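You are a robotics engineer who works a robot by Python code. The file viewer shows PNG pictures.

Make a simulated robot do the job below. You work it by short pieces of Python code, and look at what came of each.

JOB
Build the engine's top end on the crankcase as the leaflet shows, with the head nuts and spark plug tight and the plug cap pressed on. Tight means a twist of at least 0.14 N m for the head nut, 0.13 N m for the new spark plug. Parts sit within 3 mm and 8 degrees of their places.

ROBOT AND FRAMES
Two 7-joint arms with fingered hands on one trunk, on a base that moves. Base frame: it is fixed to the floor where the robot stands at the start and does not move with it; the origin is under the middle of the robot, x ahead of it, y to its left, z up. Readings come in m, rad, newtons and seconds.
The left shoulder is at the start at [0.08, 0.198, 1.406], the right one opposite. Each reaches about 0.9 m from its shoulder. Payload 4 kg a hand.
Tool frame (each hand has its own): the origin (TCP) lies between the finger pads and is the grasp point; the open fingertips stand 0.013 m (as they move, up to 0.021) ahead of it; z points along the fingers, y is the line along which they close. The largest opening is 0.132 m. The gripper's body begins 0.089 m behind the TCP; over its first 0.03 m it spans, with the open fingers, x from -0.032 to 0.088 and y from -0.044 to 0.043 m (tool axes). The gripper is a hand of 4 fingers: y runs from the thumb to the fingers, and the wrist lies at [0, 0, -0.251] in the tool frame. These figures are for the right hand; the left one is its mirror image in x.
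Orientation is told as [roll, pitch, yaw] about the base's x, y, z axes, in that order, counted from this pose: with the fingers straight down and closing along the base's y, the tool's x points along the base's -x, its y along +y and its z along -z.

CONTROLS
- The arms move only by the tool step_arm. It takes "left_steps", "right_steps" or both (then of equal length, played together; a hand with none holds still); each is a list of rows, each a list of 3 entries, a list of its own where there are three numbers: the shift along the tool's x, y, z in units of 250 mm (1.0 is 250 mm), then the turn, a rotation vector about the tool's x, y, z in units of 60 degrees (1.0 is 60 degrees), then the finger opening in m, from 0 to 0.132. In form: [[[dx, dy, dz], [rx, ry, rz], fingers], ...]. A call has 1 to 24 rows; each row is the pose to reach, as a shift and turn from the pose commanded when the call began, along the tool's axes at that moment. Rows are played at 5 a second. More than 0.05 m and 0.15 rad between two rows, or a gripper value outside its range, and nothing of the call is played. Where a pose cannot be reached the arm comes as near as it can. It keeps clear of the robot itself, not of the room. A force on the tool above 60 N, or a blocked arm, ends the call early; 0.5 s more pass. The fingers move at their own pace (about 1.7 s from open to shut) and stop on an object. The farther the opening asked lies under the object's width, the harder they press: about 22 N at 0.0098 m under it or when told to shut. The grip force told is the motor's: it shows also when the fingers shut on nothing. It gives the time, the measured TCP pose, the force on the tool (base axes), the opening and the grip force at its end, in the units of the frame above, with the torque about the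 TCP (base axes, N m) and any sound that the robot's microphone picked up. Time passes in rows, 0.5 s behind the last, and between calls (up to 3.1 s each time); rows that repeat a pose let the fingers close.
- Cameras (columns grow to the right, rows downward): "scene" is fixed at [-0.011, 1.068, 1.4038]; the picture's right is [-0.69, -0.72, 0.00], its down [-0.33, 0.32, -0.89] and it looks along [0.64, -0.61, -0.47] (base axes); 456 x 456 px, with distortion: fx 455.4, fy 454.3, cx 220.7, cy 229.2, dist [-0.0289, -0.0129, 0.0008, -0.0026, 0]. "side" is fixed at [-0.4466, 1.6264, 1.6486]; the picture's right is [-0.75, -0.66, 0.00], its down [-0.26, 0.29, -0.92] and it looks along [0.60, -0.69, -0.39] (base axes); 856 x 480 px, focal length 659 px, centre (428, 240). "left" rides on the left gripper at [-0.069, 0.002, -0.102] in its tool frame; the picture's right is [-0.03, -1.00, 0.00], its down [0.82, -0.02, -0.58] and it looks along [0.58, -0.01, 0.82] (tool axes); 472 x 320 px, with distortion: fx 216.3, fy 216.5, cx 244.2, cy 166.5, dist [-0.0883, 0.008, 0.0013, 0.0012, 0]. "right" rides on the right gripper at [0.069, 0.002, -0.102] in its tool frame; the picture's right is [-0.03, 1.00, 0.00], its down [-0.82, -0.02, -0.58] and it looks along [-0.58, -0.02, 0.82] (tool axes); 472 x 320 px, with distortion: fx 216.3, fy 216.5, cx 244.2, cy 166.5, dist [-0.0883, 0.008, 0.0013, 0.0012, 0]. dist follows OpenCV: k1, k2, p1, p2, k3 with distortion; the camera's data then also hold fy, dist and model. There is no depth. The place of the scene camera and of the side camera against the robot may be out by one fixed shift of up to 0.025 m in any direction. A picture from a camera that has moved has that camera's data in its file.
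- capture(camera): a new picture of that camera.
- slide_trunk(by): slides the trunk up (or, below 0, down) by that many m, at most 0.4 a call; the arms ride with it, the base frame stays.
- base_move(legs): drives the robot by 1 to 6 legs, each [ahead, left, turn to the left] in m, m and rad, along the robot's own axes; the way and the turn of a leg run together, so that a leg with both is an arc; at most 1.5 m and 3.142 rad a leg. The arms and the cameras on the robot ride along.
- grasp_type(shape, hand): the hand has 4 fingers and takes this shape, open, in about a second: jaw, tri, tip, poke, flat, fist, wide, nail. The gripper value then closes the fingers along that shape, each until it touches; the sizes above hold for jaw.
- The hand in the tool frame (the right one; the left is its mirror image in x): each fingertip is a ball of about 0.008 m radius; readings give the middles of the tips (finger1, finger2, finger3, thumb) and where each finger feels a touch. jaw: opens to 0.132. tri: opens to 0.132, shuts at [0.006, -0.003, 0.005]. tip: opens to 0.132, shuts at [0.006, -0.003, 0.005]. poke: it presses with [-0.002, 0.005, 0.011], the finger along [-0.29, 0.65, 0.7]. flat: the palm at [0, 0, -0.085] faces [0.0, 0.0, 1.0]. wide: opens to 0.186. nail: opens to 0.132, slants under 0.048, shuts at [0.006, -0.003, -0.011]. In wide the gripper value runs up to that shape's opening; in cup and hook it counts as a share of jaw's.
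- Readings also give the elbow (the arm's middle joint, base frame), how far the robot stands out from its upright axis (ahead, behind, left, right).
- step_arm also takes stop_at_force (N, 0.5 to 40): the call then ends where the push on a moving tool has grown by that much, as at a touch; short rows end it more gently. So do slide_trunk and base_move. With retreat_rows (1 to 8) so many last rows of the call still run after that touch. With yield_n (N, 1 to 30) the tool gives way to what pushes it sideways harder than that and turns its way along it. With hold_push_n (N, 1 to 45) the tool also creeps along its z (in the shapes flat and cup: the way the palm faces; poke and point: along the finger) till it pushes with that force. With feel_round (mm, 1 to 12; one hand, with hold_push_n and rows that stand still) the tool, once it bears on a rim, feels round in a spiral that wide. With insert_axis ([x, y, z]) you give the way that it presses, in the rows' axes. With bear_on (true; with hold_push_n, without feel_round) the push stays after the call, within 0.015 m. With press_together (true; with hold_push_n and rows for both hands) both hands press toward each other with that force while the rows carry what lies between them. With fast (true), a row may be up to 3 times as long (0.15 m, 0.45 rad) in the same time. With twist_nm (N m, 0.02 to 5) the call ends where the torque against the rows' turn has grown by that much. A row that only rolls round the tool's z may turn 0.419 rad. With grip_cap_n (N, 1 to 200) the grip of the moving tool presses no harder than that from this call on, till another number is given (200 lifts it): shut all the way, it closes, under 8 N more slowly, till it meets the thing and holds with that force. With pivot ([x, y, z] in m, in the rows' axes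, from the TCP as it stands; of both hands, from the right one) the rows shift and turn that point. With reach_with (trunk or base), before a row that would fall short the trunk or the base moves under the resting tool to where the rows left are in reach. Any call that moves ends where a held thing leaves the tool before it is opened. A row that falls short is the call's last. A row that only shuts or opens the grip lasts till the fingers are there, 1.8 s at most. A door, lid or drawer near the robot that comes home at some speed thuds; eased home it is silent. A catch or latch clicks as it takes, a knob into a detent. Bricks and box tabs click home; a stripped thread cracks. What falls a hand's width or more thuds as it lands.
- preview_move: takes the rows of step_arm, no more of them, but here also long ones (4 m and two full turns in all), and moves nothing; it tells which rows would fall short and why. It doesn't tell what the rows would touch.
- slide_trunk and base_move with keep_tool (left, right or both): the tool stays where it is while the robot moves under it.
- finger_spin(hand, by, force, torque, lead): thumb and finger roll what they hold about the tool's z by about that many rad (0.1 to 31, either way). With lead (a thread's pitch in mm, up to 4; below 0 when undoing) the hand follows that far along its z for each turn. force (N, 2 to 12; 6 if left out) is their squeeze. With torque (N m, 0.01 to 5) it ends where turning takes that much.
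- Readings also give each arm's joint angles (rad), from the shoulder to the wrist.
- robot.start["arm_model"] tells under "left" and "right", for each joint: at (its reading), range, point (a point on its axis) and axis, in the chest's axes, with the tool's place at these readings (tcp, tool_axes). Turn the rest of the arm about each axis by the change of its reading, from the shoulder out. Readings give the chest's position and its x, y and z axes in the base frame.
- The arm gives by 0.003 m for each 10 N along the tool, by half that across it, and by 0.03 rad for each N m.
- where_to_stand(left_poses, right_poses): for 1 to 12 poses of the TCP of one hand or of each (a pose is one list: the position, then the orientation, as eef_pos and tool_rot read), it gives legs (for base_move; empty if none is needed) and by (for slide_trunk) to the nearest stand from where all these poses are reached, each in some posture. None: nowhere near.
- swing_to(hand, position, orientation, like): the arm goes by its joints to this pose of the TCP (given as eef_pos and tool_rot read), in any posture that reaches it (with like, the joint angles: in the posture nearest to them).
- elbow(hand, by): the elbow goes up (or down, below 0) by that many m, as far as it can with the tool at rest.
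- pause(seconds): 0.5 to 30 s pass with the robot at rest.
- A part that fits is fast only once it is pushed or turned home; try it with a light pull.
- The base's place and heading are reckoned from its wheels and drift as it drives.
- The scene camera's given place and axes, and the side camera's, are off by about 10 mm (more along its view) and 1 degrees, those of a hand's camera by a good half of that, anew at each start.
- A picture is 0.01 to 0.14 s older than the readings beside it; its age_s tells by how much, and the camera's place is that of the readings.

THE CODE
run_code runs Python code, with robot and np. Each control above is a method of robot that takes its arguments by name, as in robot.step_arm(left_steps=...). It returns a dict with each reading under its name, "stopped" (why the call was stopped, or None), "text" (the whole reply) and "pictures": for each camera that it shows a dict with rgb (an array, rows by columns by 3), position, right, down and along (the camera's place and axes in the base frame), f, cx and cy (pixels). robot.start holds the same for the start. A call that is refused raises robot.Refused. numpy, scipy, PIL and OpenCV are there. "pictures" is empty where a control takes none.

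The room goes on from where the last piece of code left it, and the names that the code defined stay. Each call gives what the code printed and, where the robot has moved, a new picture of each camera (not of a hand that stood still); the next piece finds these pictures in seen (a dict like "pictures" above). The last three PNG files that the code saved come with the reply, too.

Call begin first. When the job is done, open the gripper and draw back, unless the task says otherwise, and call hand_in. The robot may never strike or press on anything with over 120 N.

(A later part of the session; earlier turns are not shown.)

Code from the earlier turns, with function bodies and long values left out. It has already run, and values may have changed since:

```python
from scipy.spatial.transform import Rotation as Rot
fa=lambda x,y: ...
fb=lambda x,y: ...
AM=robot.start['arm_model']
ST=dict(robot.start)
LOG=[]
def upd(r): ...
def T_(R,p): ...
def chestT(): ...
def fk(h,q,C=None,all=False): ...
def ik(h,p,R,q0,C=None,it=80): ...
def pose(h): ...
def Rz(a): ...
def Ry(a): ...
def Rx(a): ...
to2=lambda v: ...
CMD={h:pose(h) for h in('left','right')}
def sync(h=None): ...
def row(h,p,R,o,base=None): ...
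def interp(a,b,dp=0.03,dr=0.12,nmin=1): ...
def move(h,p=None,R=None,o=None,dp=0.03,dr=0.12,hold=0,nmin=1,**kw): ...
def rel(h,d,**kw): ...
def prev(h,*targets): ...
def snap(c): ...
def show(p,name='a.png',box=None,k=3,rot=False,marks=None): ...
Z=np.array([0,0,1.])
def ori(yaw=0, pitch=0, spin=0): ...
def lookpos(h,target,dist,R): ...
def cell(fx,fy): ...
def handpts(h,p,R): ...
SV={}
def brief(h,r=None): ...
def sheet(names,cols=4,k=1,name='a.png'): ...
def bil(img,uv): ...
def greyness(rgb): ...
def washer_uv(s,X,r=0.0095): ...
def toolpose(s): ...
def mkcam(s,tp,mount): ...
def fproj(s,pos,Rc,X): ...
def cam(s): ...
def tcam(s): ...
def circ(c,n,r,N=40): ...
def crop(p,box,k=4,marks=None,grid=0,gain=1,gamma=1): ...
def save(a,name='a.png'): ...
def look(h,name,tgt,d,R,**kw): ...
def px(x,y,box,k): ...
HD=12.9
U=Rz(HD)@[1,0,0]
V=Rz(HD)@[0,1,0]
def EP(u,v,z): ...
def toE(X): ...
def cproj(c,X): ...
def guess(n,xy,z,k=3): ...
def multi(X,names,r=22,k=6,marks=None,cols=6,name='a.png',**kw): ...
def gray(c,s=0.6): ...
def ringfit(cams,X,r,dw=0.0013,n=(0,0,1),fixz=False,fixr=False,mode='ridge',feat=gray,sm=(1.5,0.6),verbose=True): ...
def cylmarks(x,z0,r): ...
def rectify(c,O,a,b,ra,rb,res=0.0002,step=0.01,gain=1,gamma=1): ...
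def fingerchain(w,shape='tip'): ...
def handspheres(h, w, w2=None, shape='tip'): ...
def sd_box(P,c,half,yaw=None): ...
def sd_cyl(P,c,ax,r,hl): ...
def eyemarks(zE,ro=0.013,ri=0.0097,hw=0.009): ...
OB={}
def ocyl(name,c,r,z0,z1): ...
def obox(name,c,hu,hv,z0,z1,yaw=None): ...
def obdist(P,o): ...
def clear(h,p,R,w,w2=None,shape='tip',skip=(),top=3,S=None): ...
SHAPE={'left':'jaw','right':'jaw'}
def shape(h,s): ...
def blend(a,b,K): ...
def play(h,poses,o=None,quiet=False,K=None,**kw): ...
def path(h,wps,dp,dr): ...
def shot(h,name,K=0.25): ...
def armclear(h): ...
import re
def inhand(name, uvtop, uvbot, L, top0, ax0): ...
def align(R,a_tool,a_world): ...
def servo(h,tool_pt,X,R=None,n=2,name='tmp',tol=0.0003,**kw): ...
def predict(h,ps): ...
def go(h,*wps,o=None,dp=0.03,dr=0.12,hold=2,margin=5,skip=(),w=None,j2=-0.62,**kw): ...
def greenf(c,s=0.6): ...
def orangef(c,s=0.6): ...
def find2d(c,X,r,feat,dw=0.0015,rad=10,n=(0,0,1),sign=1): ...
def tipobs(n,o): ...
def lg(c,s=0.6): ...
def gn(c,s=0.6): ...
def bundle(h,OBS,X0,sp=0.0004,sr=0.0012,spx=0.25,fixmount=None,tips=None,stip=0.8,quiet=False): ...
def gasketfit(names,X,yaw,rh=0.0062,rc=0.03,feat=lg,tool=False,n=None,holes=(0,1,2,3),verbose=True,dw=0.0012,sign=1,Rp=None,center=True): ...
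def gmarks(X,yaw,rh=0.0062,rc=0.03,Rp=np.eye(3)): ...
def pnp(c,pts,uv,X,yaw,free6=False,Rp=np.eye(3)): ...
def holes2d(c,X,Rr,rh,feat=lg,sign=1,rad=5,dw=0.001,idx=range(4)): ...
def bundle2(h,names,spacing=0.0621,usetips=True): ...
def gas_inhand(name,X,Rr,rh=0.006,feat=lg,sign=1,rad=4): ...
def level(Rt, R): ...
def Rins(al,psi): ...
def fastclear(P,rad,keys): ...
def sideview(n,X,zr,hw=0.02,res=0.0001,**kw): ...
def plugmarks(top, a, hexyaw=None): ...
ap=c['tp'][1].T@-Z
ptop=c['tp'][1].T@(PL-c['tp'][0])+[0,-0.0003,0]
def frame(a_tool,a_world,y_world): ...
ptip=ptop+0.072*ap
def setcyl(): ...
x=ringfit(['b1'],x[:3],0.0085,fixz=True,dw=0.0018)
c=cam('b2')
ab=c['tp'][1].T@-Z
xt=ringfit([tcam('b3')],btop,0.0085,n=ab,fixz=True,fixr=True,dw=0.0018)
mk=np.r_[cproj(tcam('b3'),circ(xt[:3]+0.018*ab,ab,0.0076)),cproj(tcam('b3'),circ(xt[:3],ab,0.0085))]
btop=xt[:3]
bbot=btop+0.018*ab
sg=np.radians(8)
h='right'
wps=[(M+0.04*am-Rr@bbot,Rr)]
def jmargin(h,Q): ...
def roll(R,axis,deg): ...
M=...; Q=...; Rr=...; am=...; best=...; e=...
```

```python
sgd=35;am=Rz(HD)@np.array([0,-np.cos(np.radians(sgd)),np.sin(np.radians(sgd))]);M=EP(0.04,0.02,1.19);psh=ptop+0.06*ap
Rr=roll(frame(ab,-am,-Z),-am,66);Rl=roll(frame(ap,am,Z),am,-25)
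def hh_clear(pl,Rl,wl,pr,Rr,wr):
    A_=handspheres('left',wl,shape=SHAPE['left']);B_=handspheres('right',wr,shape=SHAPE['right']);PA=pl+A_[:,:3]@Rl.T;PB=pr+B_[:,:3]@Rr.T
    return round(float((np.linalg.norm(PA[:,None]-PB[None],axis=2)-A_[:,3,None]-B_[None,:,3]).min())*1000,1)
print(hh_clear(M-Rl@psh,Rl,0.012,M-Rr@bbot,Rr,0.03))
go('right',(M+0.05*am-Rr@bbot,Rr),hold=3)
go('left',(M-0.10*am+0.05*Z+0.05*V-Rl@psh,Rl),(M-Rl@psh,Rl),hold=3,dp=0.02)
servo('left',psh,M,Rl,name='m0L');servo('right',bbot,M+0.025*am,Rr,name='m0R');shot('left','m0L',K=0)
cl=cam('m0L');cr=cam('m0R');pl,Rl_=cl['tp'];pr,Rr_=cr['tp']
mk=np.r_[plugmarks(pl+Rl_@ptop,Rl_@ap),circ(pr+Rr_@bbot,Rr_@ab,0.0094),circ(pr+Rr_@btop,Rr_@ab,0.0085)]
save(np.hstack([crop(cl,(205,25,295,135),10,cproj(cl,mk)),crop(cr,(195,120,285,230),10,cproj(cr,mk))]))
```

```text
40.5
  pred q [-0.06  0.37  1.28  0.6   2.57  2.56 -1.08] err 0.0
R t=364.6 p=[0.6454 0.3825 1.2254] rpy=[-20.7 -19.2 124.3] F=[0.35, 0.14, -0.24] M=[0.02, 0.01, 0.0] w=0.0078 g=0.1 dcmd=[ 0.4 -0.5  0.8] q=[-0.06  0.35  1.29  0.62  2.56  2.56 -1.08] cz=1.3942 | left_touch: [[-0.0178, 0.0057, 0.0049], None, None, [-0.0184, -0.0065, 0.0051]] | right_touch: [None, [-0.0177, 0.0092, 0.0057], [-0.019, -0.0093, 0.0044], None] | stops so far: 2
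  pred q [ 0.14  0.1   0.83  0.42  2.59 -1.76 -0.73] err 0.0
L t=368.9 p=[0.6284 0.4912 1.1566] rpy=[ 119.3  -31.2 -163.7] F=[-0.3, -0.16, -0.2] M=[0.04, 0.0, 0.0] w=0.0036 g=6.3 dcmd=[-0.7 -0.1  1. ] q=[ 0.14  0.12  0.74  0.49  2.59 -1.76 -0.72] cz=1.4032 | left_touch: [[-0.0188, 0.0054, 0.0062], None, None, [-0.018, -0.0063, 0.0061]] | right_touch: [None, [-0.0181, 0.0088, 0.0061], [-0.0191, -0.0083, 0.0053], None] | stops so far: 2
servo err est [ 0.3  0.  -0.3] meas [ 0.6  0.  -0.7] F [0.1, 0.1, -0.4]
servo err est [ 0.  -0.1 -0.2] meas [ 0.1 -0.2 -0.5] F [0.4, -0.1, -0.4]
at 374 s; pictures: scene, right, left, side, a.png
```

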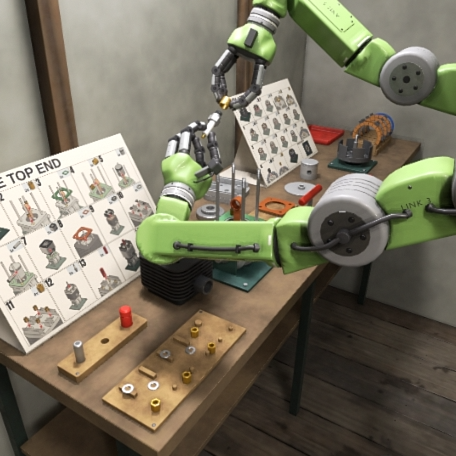

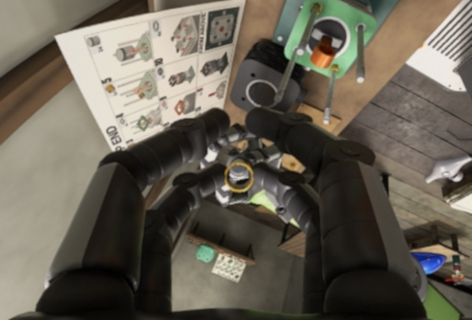

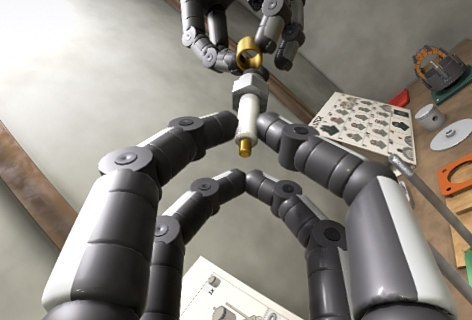

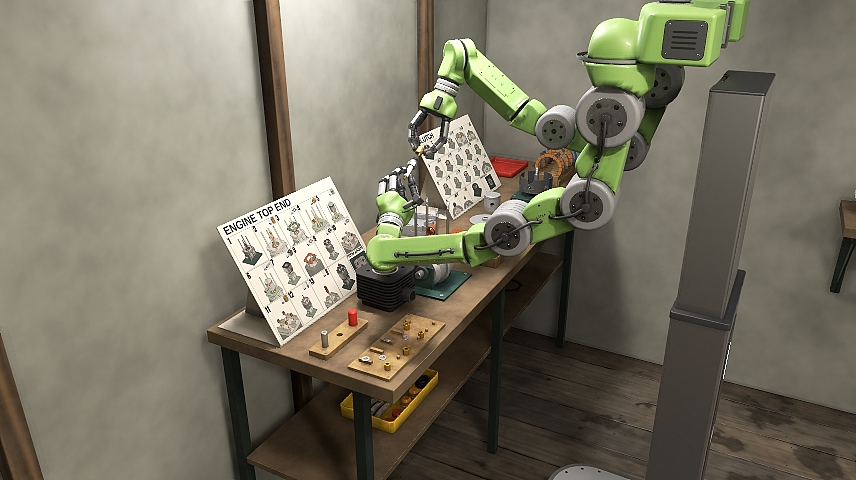

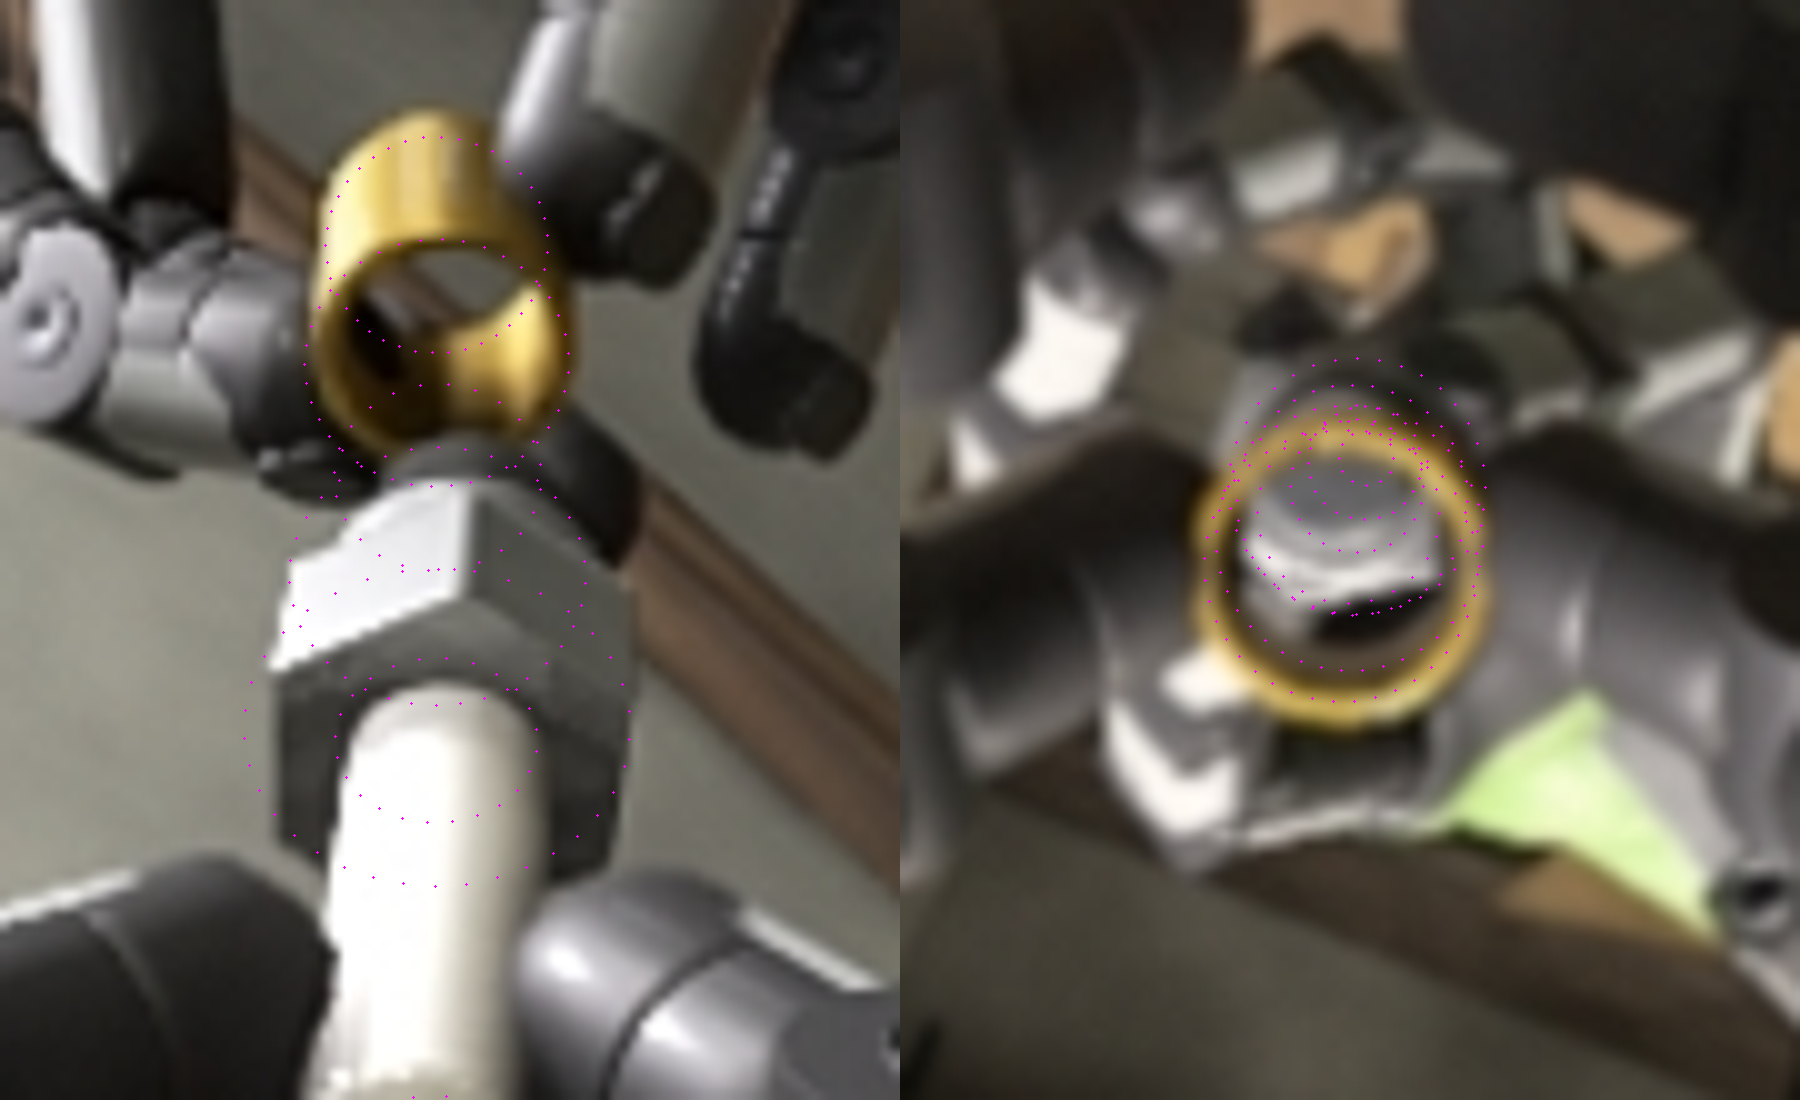

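```python
CAP={'left':14,'right':5}
_play=play
def play(h,poses,o=None,quiet=False,K=None,**kw):
    if 'grip_cap_n' in kw:CAP[h]=kw['grip_cap_n']
    else:kw['grip_cap_n']=CAP[h]
    return _play(h,poses,o,quiet,K,**kw)
play('left',[CMD['left']]*4)
servo('right',bbot,M+0.018*am,Rr,name='m0R');shot('left','m0L',K=0.15)
cl=cam('m0L');cr=cam('m0R');pl,Rl_=cl['tp'];pr,Rr_=cr['tp']
save(np.hstack([crop(cl,(215,35,285,165),10,grid=10),crop(cr,(205,110,275,240),10,grid=10)]))
```

```text
L t=374.9 p=[0.6294 0.492  1.1545] rpy=[ 119.3  -31.2 -163.7] F=[-0.17, 0.11, -0.42] M=[0.01, 0.01, -0.01] w=0.0049 g=5.9 dcmd=[-0.   0.6 -0.9] q=[ 0.14  0.13  0.73  0.49  2.59 -1.76 -0.72] cz=1.4032 | left_touch: [[-0.018, 0.0052, 0.005], None, None, [-0.0185, -0.0061, 0.0055]] | right_touch: [None, [-0.0178, 0.0086, 0.0057], [-0.0194, -0.0088, 0.0052], None] | stops so far: 2
servo err est [0.3 0.7 0.1] meas [0.6 1.6 0.2] F [0.5, 0.0, 0.2]
at 376 s; pictures: scene, right, side, a.png
```

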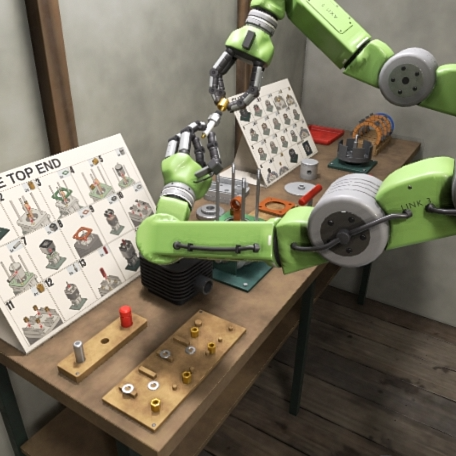

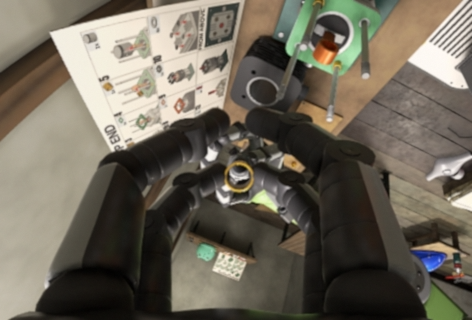

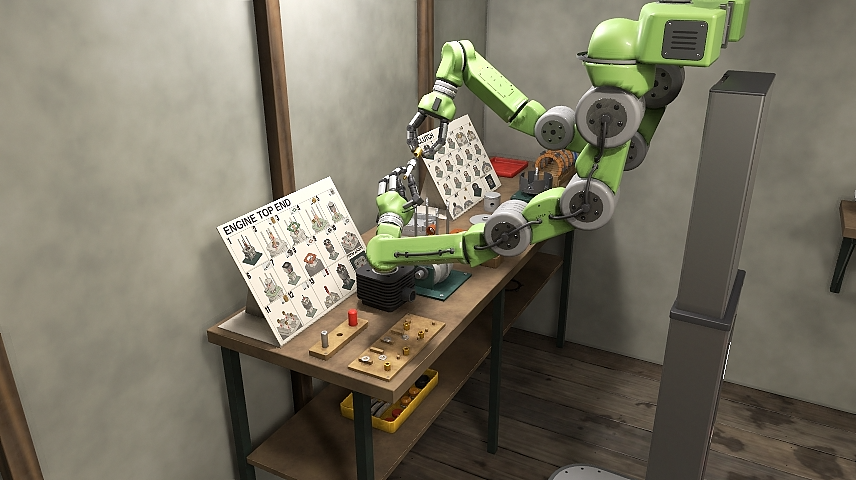

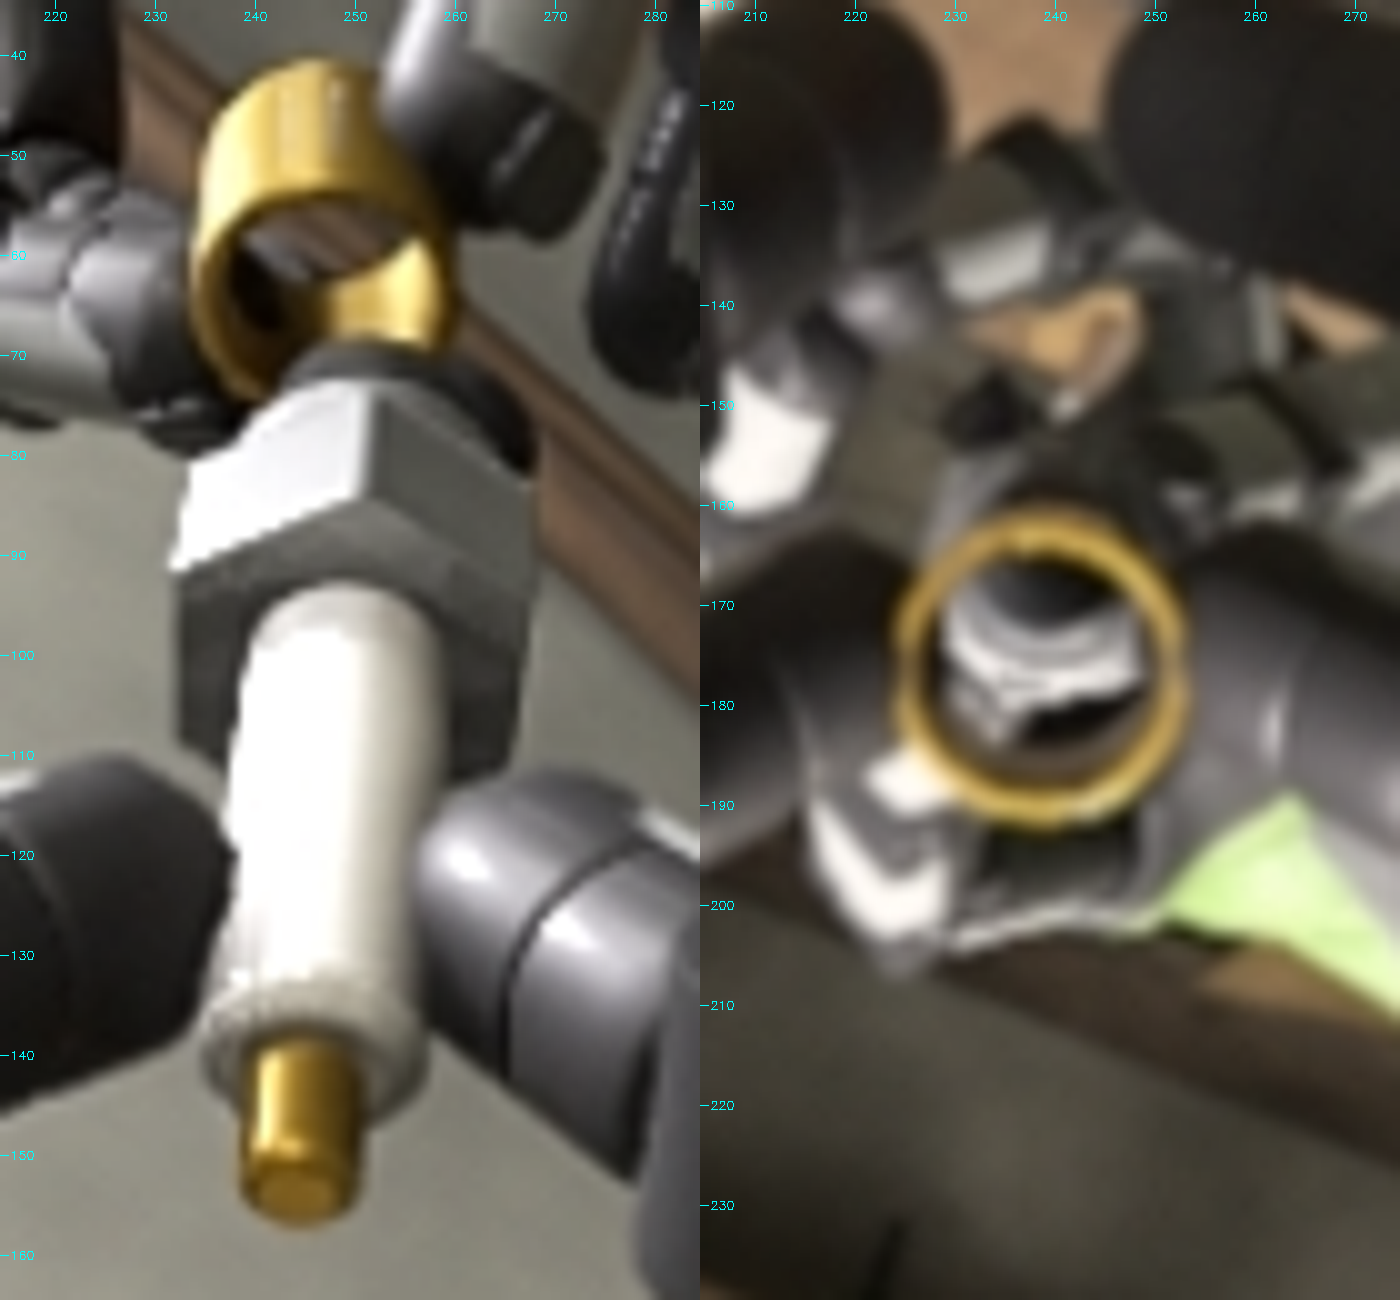

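```python
print(ST['left_fingertips'],ST['left_grip_force'],ST['left_gripper_width'])
play('left',[CMD['left']]*6,grip_cap_n=20);print(ST['left_fingertips'],ST['right_fingertips'],ST['right_grip_force']);shot('left','m1L',K=0)
print([ (re.search('left_grip_force: (.*)',t).group(1),re.search('time: (.*)',t).group(1)) for t in LOG[-16:]])
save(np.hstack([crop(SV[n],(215,35,285,165),8,grid=10) for n in('m0L','m1L')]))
```

```text
[[-0.0182, 0.0121, 0.0058], [0.0183, 0.0053, 0.0043], [0.0185, -0.0062, 0.0047], [-0.0187, -0.0124, 0.004]] 6.9 0.0049
L t=377.6 p=[0.6294 0.492  1.1545] rpy=[ 119.3  -31.2 -163.7] F=[-0.16, -0.08, -0.5] M=[0.01, 0.01, 0.04] w=0.0049 g=9.0 dcmd=[-0.2  0.6 -0.9] q=[ 0.14  0.13  0.73  0.49  2.59 -1.76 -0.72] cz=1.4032 | left_touch: [[-0.0176, 0.0063, 0.0061], None, None, [-0.0168, -0.006, 0.0049]] | right_touch: [None, [-0.0184, 0.0086, 0.0062], [-0.0193, -0.0091, 0.0054], None] | stops so far: 2
[[-0.0177, 0.0111, 0.0054], [0.0175, 0.0046, 0.0034], [0.0175, -0.0062, 0.0035], [-0.0185, -0.0115, 0.0055]] [[0.0186, 0.0124, 0.0054], [-0.0179, 0.014, 0.0043], [-0.0184, -0.0142, 0.0049], [0.0182, -0.0104, 0.0046]] 0.0
[('14.1', '351.0'), ('13.9', '351.7'), ('14.2', '352.7'), ('14.2', '355.8'), ('13.6', '357.6'), ('13.9', '360.8'), ('13.6', '364.6'), ('6.3', '368.9'), ('6.1', '370.0'), ('6.2', '371.1'), ('6.2', '373.3'), ('5.7', '374.0'), ('5.9', '374.9'), ('6.3', '375.6'), ('6.9', '376.3'), ('9.0', '377.6')]
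at 378 s; pictures: scene, side, a.png
```

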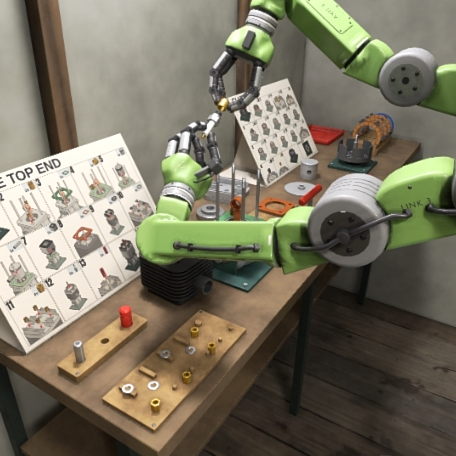

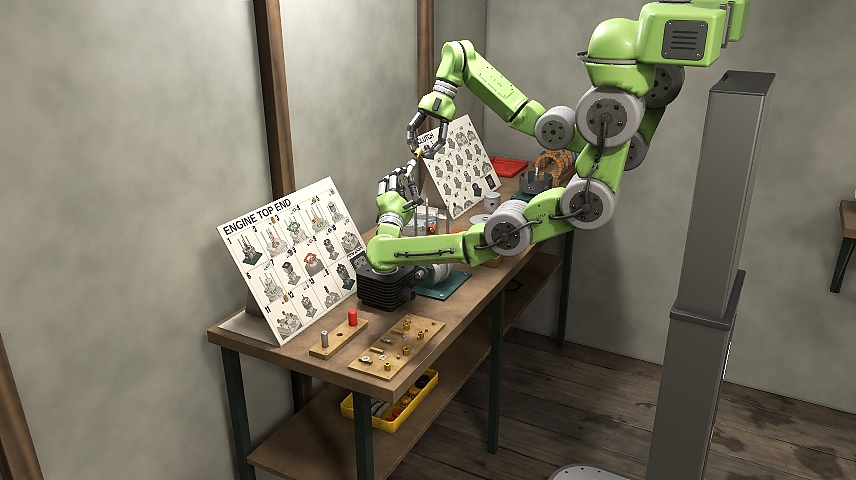

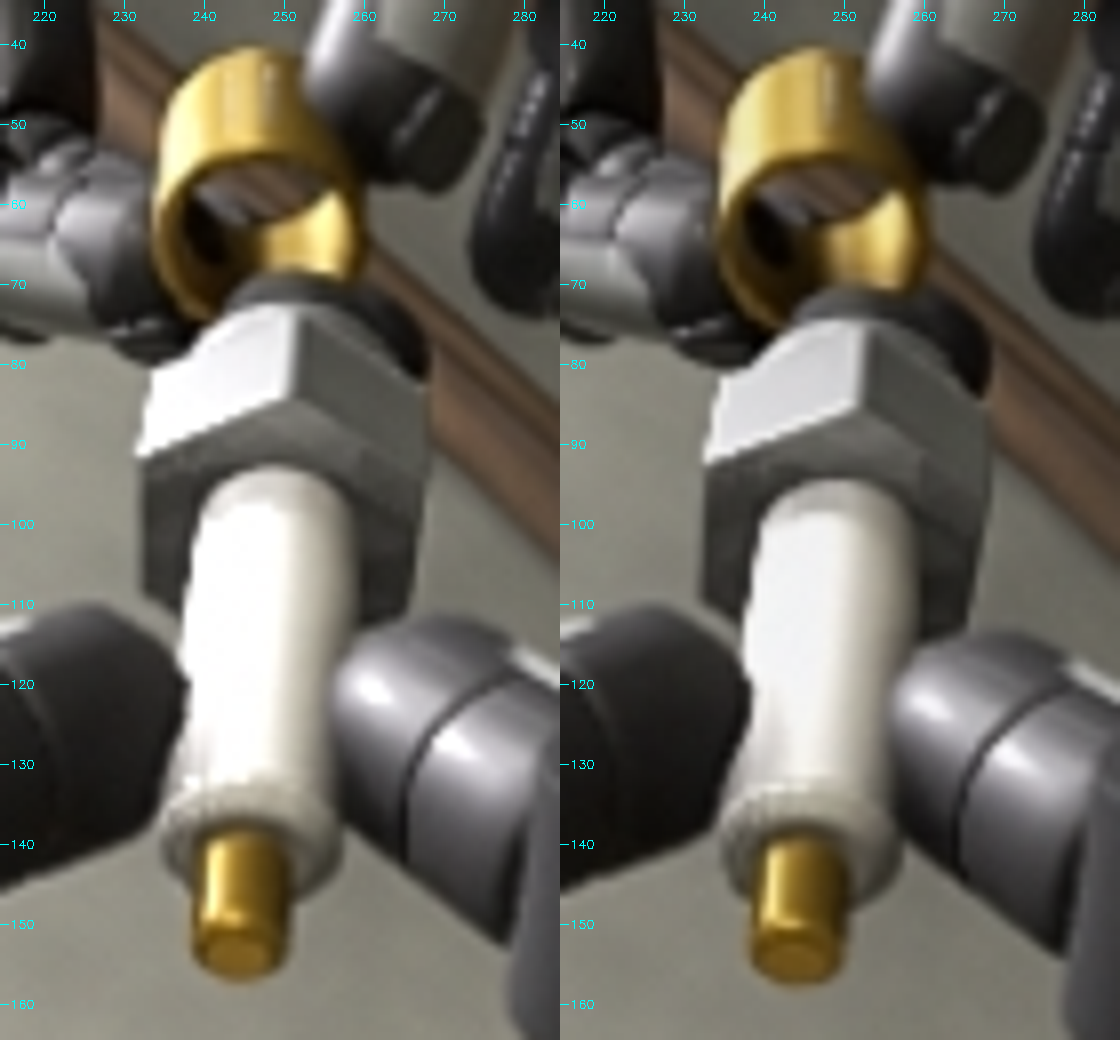

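```python
import inspect
r=robot.pause(seconds=1.0); upd(r); print(r['text'][:1500])
shot('left','m2L'); shot('right','m2R')
print(type(SV['m2L']), SV['m2L'].keys())
import PIL.Image as I
a=crop(SV['m2L'],(164,20,324,220),k=5); save(a,'a.png')
b=crop(SV['m2R'],(178,110,298,230),k=8); save(b,'b.png')
```

```text
time: 378.6
left_eef_pos: [0.6294, 0.4921, 1.1545]
left_tool_rot: [2.083, -0.545, -2.857]
left_force: [-0.4, 0.8, -0.8]
left_mean force: [0.18, -0.14, -0.56]
left_wrist_torque: [0.0, -0.01, 0.0]
left_gripper_width: 0.0049
left_grip_force: 8.4
left_shape: tip
left_fingertips: [[-0.0177, 0.0111, 0.0054], [0.0175, 0.0046, 0.0034], [0.0175, -0.0062, 0.0035], [-0.0185, -0.0115, 0.0055]]
left_touch: [[-0.0172, 0.0062, 0.0046], -, -, [-0.0173, -0.0062, 0.005]]
left_joint angles: [0.136, 0.126, 0.733, 0.487, 2.592, -1.759, -0.724]
left_elbow: [0.2277, 0.5895, 1.1551]
right_eef_pos: [0.6391, 0.4097, 1.2059]
right_tool_rot: [-0.356, -0.343, 2.169]
right_force: [0.0, -0.1, -0.3]
right_mean force: [0.25, 0.12, 0.0]
right_wrist_torque: [0.02, 0.01, -0.01]
right_gripper_width: 0.0078
right_grip_force: 0.0
right_shape: tip
right_fingertips: [[0.0186, 0.0124, 0.0054], [-0.0179, 0.014, 0.0043], [-0.0184, -0.0142, 0.0049], [0.0182, -0.0104, 0.0046]]
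right_touch: [-, [-0.018, 0.0089, 0.0063], [-0.0187, -0.0091, 0.0048], -]
right_joint angles: [-0.11, 0.311, 1.22, 0.696, 2.618, 2.477, -0.976]
right_elbow: [0.3545, 0.2098, 1.2717]
trunk travel left (down, up): [-0.812, 0.028]
robot x, y, heading: [0.0275, 0.324, 0.197]
stands out: [0.669, 0.275, 0.322, 0.275]
chest position: [0.0329, 0.3225, 1.4032]
chest axes: [[0.9803, 0.1976, -0.003], [-0.1976, 0.9803, -0.0003], [0.0029, 0.0009, 1.0]]
stops so far: 2
<class 'dict'> dict_keys(['position', 'right', 'down', 'along', 'f', 'cx', 'cy', 'fy', 'dist', 'model', 'age_s', 'rgb', 'tool', 'cmd', 'hand', 'q', 'w', 'tips'])
at 379 s; pictures: scene, side, a.png, b.png
```

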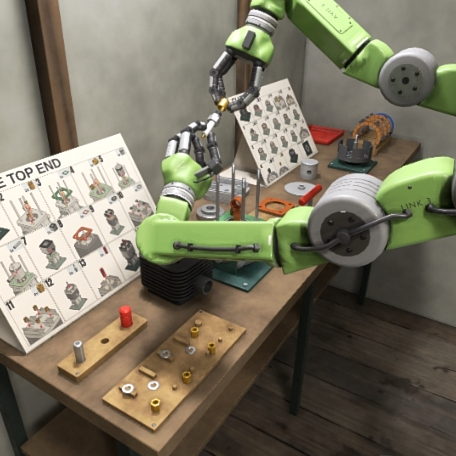

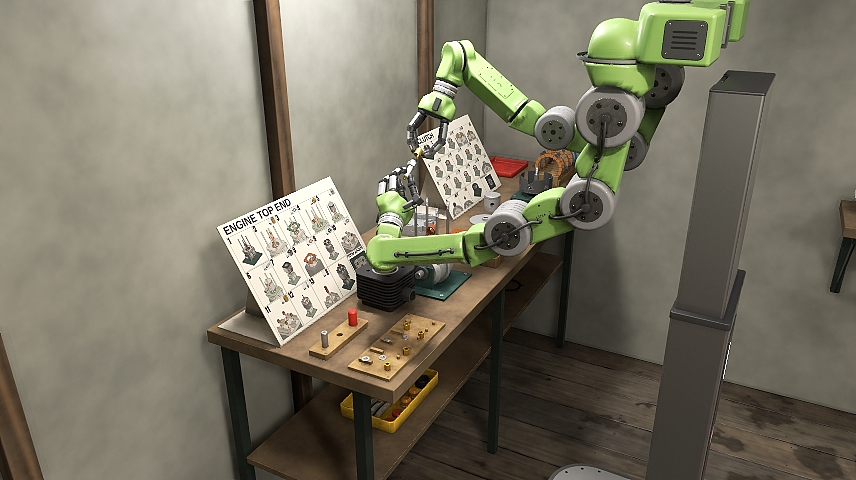

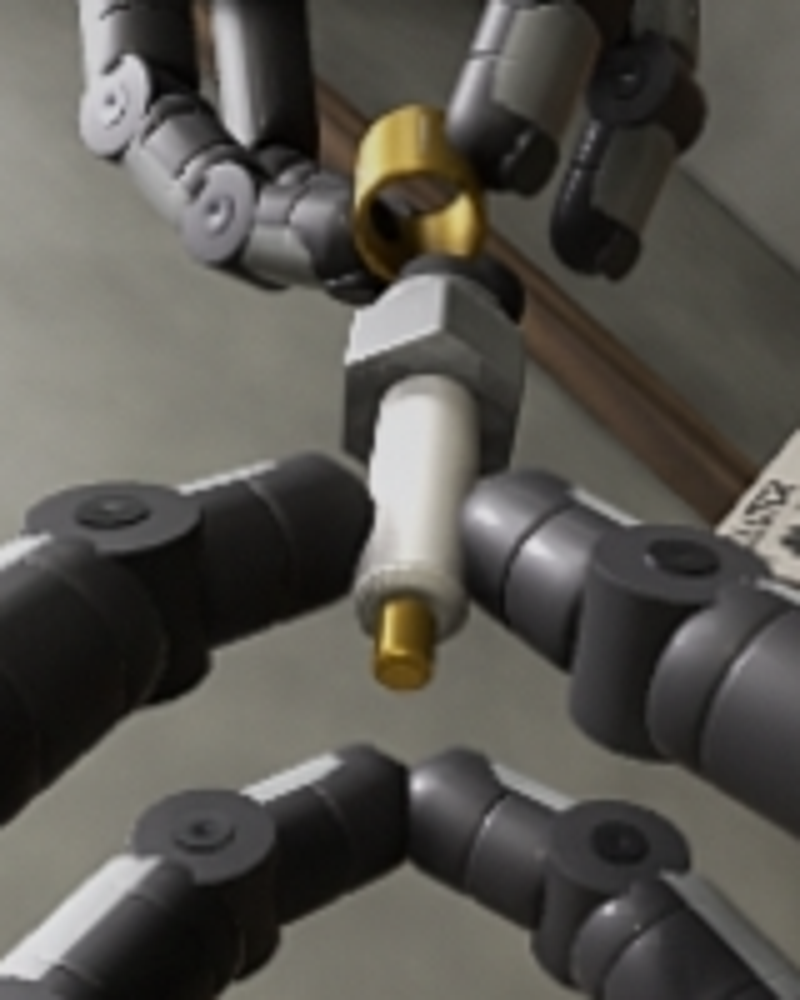

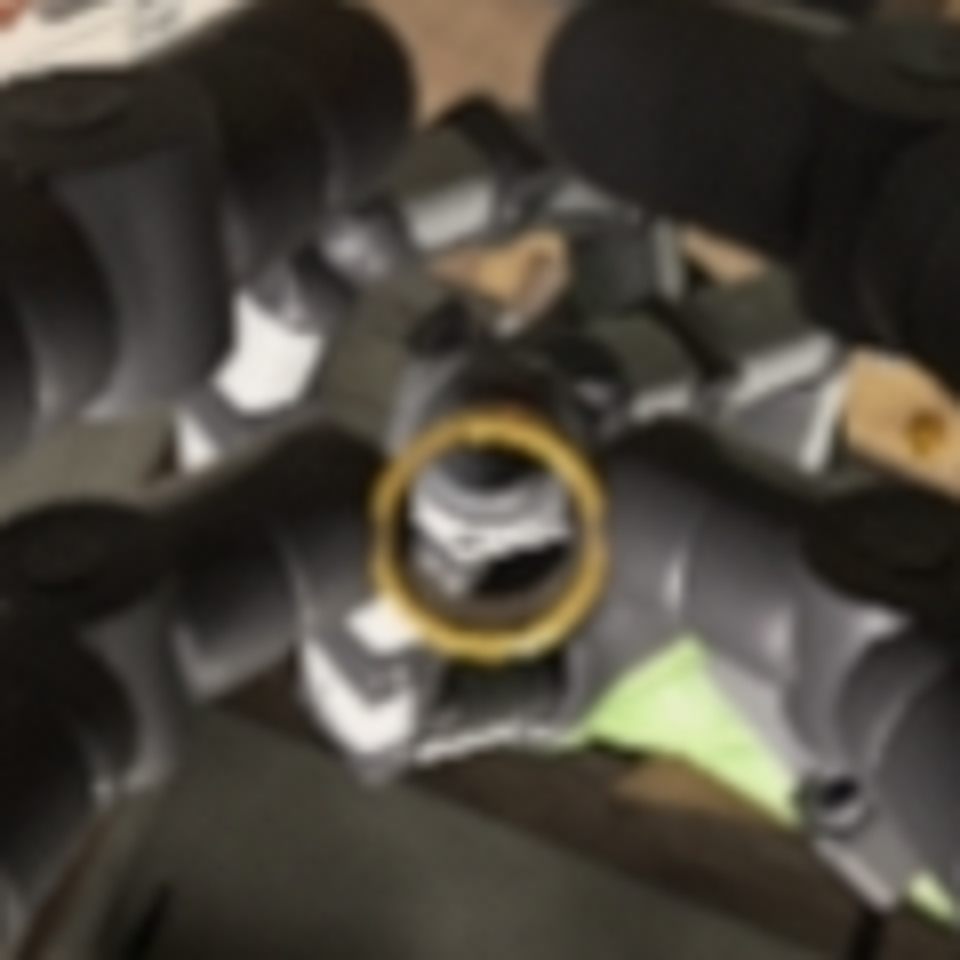

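```python
box=(204,40,284,170)
a=np.hstack([crop(SV[n],box,k=7) for n in ['m1L','m2L']]); save(a,'a.png')
print(SV['m1L']['age_s'])
print(ptop,ap,psh,ptip,btop,bbot,ab)
m=plugmarks(ptop,ap,0); print(type(m),len(m), np.array(m[0]).shape)
print(px(403,670,(164,20,324,220),5))
```

```text
0.045
[-0.0115 -0.0007 -0.0131] [-0.3394  0.0006  0.9406] [-0.0319 -0.0007  0.0434] [-0.0359 -0.0007  0.0546] [-0.0161  0.0001  0.001 ] [-0.0256  0.0001  0.0162] [-0.5297 -0.0014  0.8482]
<class 'numpy.ndarray'> 156 (3,)
(244.2, 153.6)
at 379 s; pictures: a.png
```

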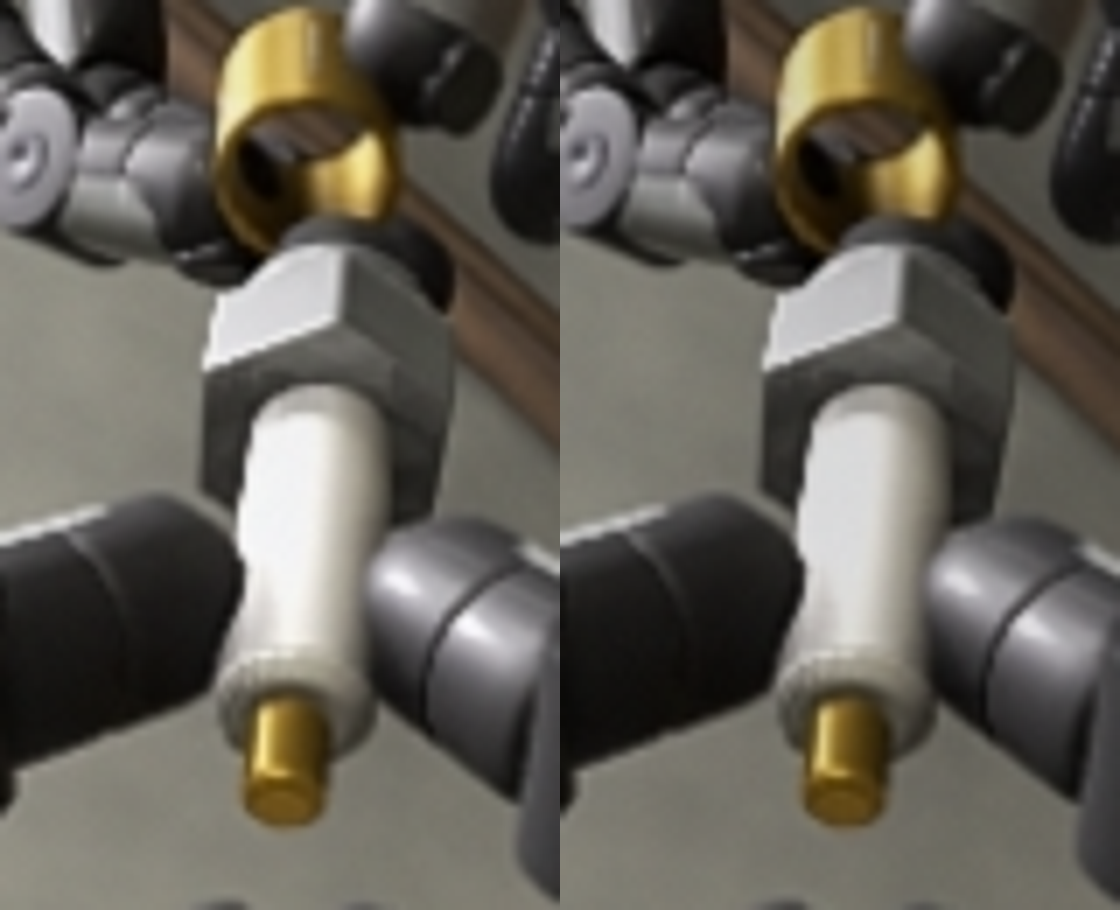

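```python
from scipy.optimize import least_squares
box=(204,40,284,170)
cL=tcam(SV['m2L'])
obs={'top':px(285,806,box,7),'h0':px(337,322,box,7),'h1':px(202,376,box,7),'h2':px(203,478,box,7),'h5':px(454,385,box,7),'b0':px(343,247,box,7),'b1':px(218,296,box,7)}
def plugpts(x):
    top=x[:3]; a=np.array([x[3],x[4],1.]); a/=np.linalg.norm(a)
    e1=np.cross([0,1,0],a); e1/=np.linalg.norm(e1); e2=np.cross(a,e1)
    rc=0.0105/np.cos(np.pi/6)
    def c(i,s): 
        t=x[5]+i*np.pi/3*sgn
        return top+s*a+rc*(np.cos(t)*(-e1)+np.sin(t)*e2)
    return a,{'top':top,'h0':c(0,0.044),'h1':c(1,0.044),'h2':c(2,0.044),'h5':c(5,0.044),'b0':c(0,0.056),'b1':c(1,0.056)}
def res(x):
    a,P=plugpts(x)
    r=[]
    for k in obs: r+=list(np.ravel(cproj(cL,P[k]))-np.array(obs[k]))
    g=np.array([-0.0175,-0.0002,0.005]); d=g-x[:3]; r+=list((d-a*(d@a))*2000); r.append((d@a-0.0194)*500)
    return np.array(r)
for sgn in (1,-1):
    s=least_squares(res,[-0.012,0,-0.013,-0.25,0,0]); print(sgn,s.cost,s.x.round(4),res(s.x).round(1))
    if sgn==1 or s.cost<best.cost: best=s; bs=sgn
sgn=bs
ap2,P=plugpts(best.x); ptop2=best.x[:3]; print(ptop2,ap2,np.degrees(np.arctan2(-ap2[0],ap2[2])),np.degrees(np.arcsin(ap2[1])))
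cLw=cam(SV['m2L']); cRw=cam(SV['m2R'])
pl,RL_=cLw['tp']; pr,RR_=cRw['tp']
tipw=pl+RL_@(ptop2+0.072*ap2); aw=RL_@ap2
print('tip in right px',cproj(cRw,tipw),'shoulder',cproj(cRw,tipw-0.012*aw))
print('tip in right tool',RR_.T@(tipw-pr),RR_.T@aw,'bbot',bbot,ab)
mk=np.vstack([circ(tipw,aw,0.007),circ(tipw-0.012*aw,aw,0.0095)])
b=crop(SV['m2R'],(208,140,268,200),k=12,marks=cproj(cRw,mk)); 
bw=pr+RR_@bbot; abw=RR_@ab
mk2=np.vstack([mk,circ(bw,abw,0.0095),circ(pr+RR_@btop,abw,0.0095)])
a=crop(SV['m2L'],(220,36,280,96),k=12,marks=cproj(cLw,mk2)); save(np.hstack([a,b]),'a.png')
```

```text
1 3.3520912895979817 [-0.0126  0.001  -0.0133 -0.2574 -0.0671 -0.0186] [ 0.   0.2 -0.3 -1.3  0.4 -1.2 -0.2  1.5 -0.   0.8 -0.1 -0.4  0.2  0.3 -0.3  0.  -0.1 -0.2]
-1 389.78790543930234 [-0.005  -0.0014 -0.0071 -0.8403  0.1274 -2.3654] [  4.2   6.5   4.4   9.8   4.6   5.7 -10.1 -16.3  -4.8 -11.1   1.9   4.1   1.2   0.9  -2.8  -0.9  -2.2  -1. ]
[-0.0126  0.001  -0.0133] [-0.2487 -0.0649  0.9664] 14.433490573221299 -3.71881559756176
tip in right px [[238.3695 162.5811]] shoulder [[239.0824 163.5274]]
tip in right tool [-0.0224 -0.0007  0.025 ] [ 0.6195 -0.0089 -0.785 ] bbot [-0.0256  0.0001  0.0162] [-0.5297 -0.0014  0.8482]
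at 379 s; pictures: a.png
```

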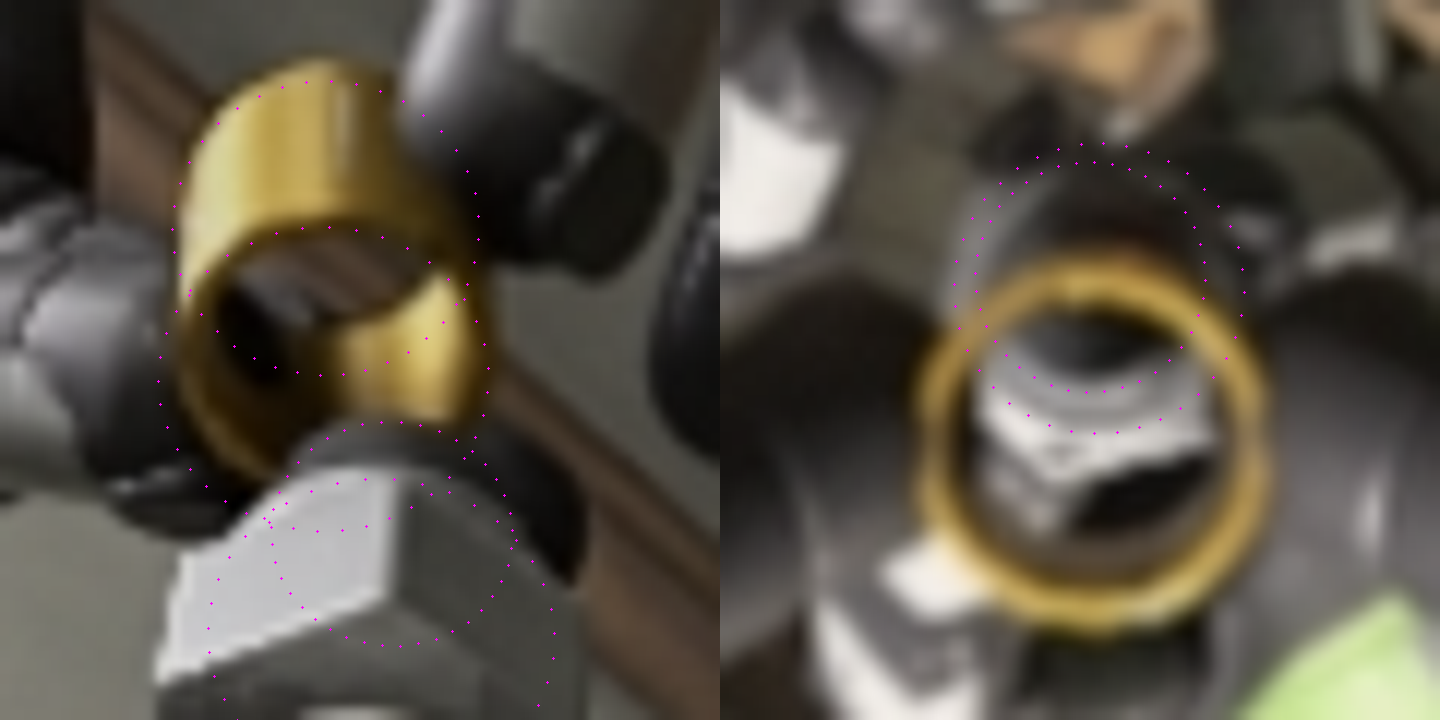

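```python
print([k for k in SV][-14:])
a=crop(SV['m2L'],(220,50,290,110),k=12,gamma=0.5)
b=crop(SV['s5'],(220,50,290,110),k=12,gamma=0.5) if 's5' in SV else a
save(np.hstack([a,b]),'a.png'); save(crop(SV['m2L'],(0,0,472,320),k=2),'b.png')
```

```text
['s3', 's4', 's5', 's6', 's7', 'b0', 'b1', 'b2', 'b3', 'm0L', 'm0R', 'm1L', 'm2L', 'm2R']
at 379 s; pictures: a.png, b.png
```

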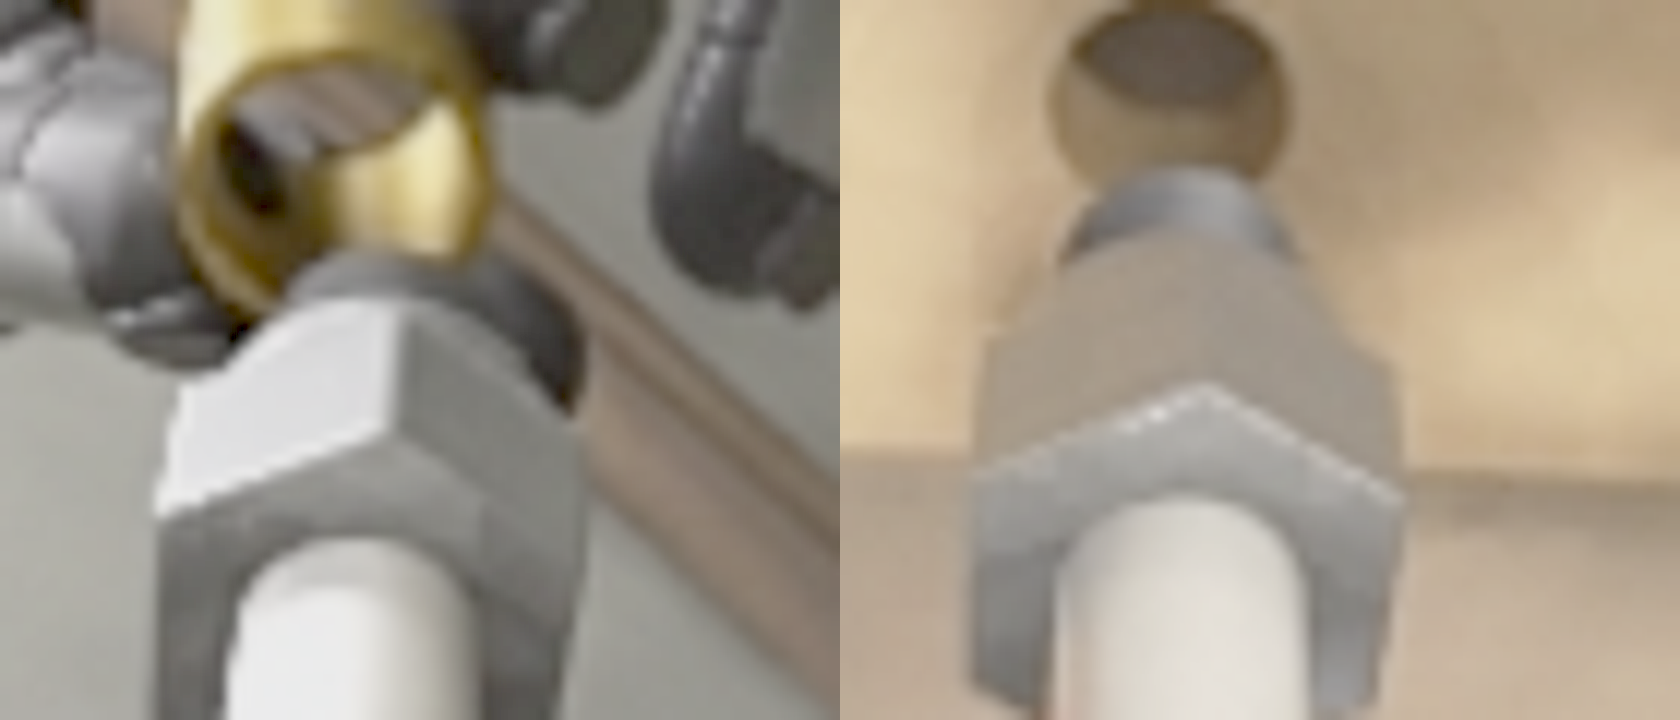

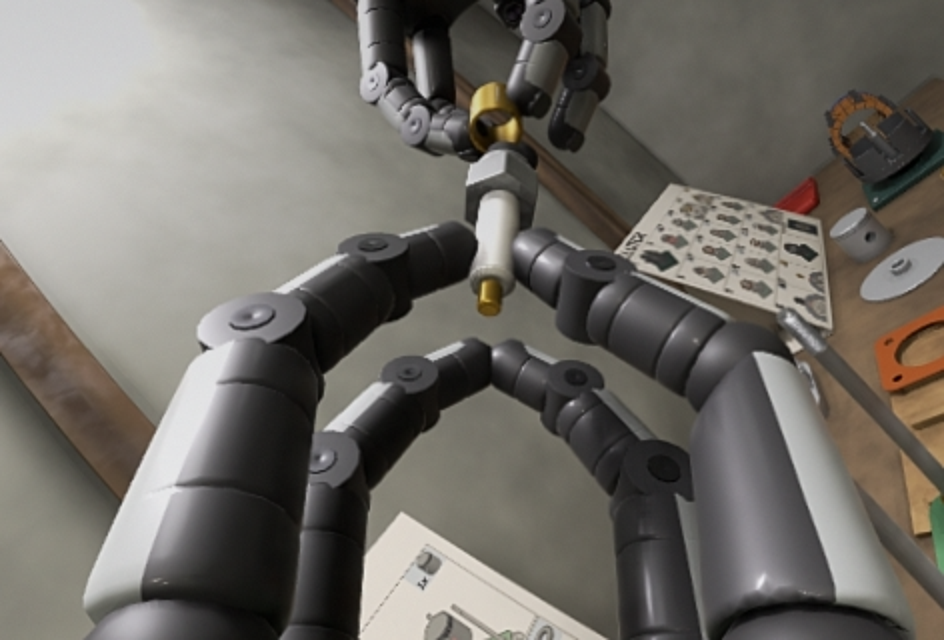

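```python
ptop,ap=ptop2,ap2; psh=ptop+0.060*ap; ptip=ptop+0.072*ap
Rr2=align(RR_,ab,-aw)
tgt=tipw+0.004*aw
p2=tgt-Rr2@bbot
print(p2-pr, pose('right')[0]-pr)
r=go('right',(p2,Rr2),dp=0.005,dr=0.05,skip=tuple(OB.keys()) if isinstance(OB,dict) else ())
def pair(n):
    shot('left',n+'L'); shot('right',n+'R')
    cLw=cam(SV[n+'L']); cRw=cam(SV[n+'R'])
    pl,RL_=cLw['tp']; pr,RR_=cRw['tp']
    tipw=pl+RL_@ptip; aw=RL_@ap
    bw=pr+RR_@bbot; abw=RR_@ab
    d=bw-tipw; print('gap',d@aw,'lateral (right tool)',RR_.T@(d-aw*(d@aw)),'angle',np.degrees(np.arccos(-aw@abw)))
    mk=np.vstack([circ(tipw,aw,0.006,16)])
    b=crop(SV[n+'R'],(208,145,268,205),k=12,marks=cproj(cRw,mk))
    mk2=np.vstack([mk,circ(bw,abw,0.0095,24)])
    a=crop(SV[n+'L'],(220,44,280,104),k=12,marks=cproj(cLw,mk2)); save(np.hstack([a,b]),'a.png')
    return tipw,aw,pr,RR_
tipw,aw,pr,RR_=pair('m3')
```

```text
[ 0.0057 -0.0013 -0.0097] [-0.0007 -0.0002 -0.0001]
Traceback (most recent call last):
  File "code97", line 7, in <module>
    r=go('right',(p2,Rr2),dp=0.005,dr=0.05,skip=tuple(OB.keys()) if isinstance(OB,dict) else ())
  File "code39", line 12, in go
    c=clear(h,p,R,None,S=S,skip=skip,top=1)[0]
      ~~~~~~~~~~~~~~~~~~~~~~~~~~~~~~~~~~~~~^^^
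IndexError: list index out of range
at 379 s; pictures: none, as the robot has not moved
```

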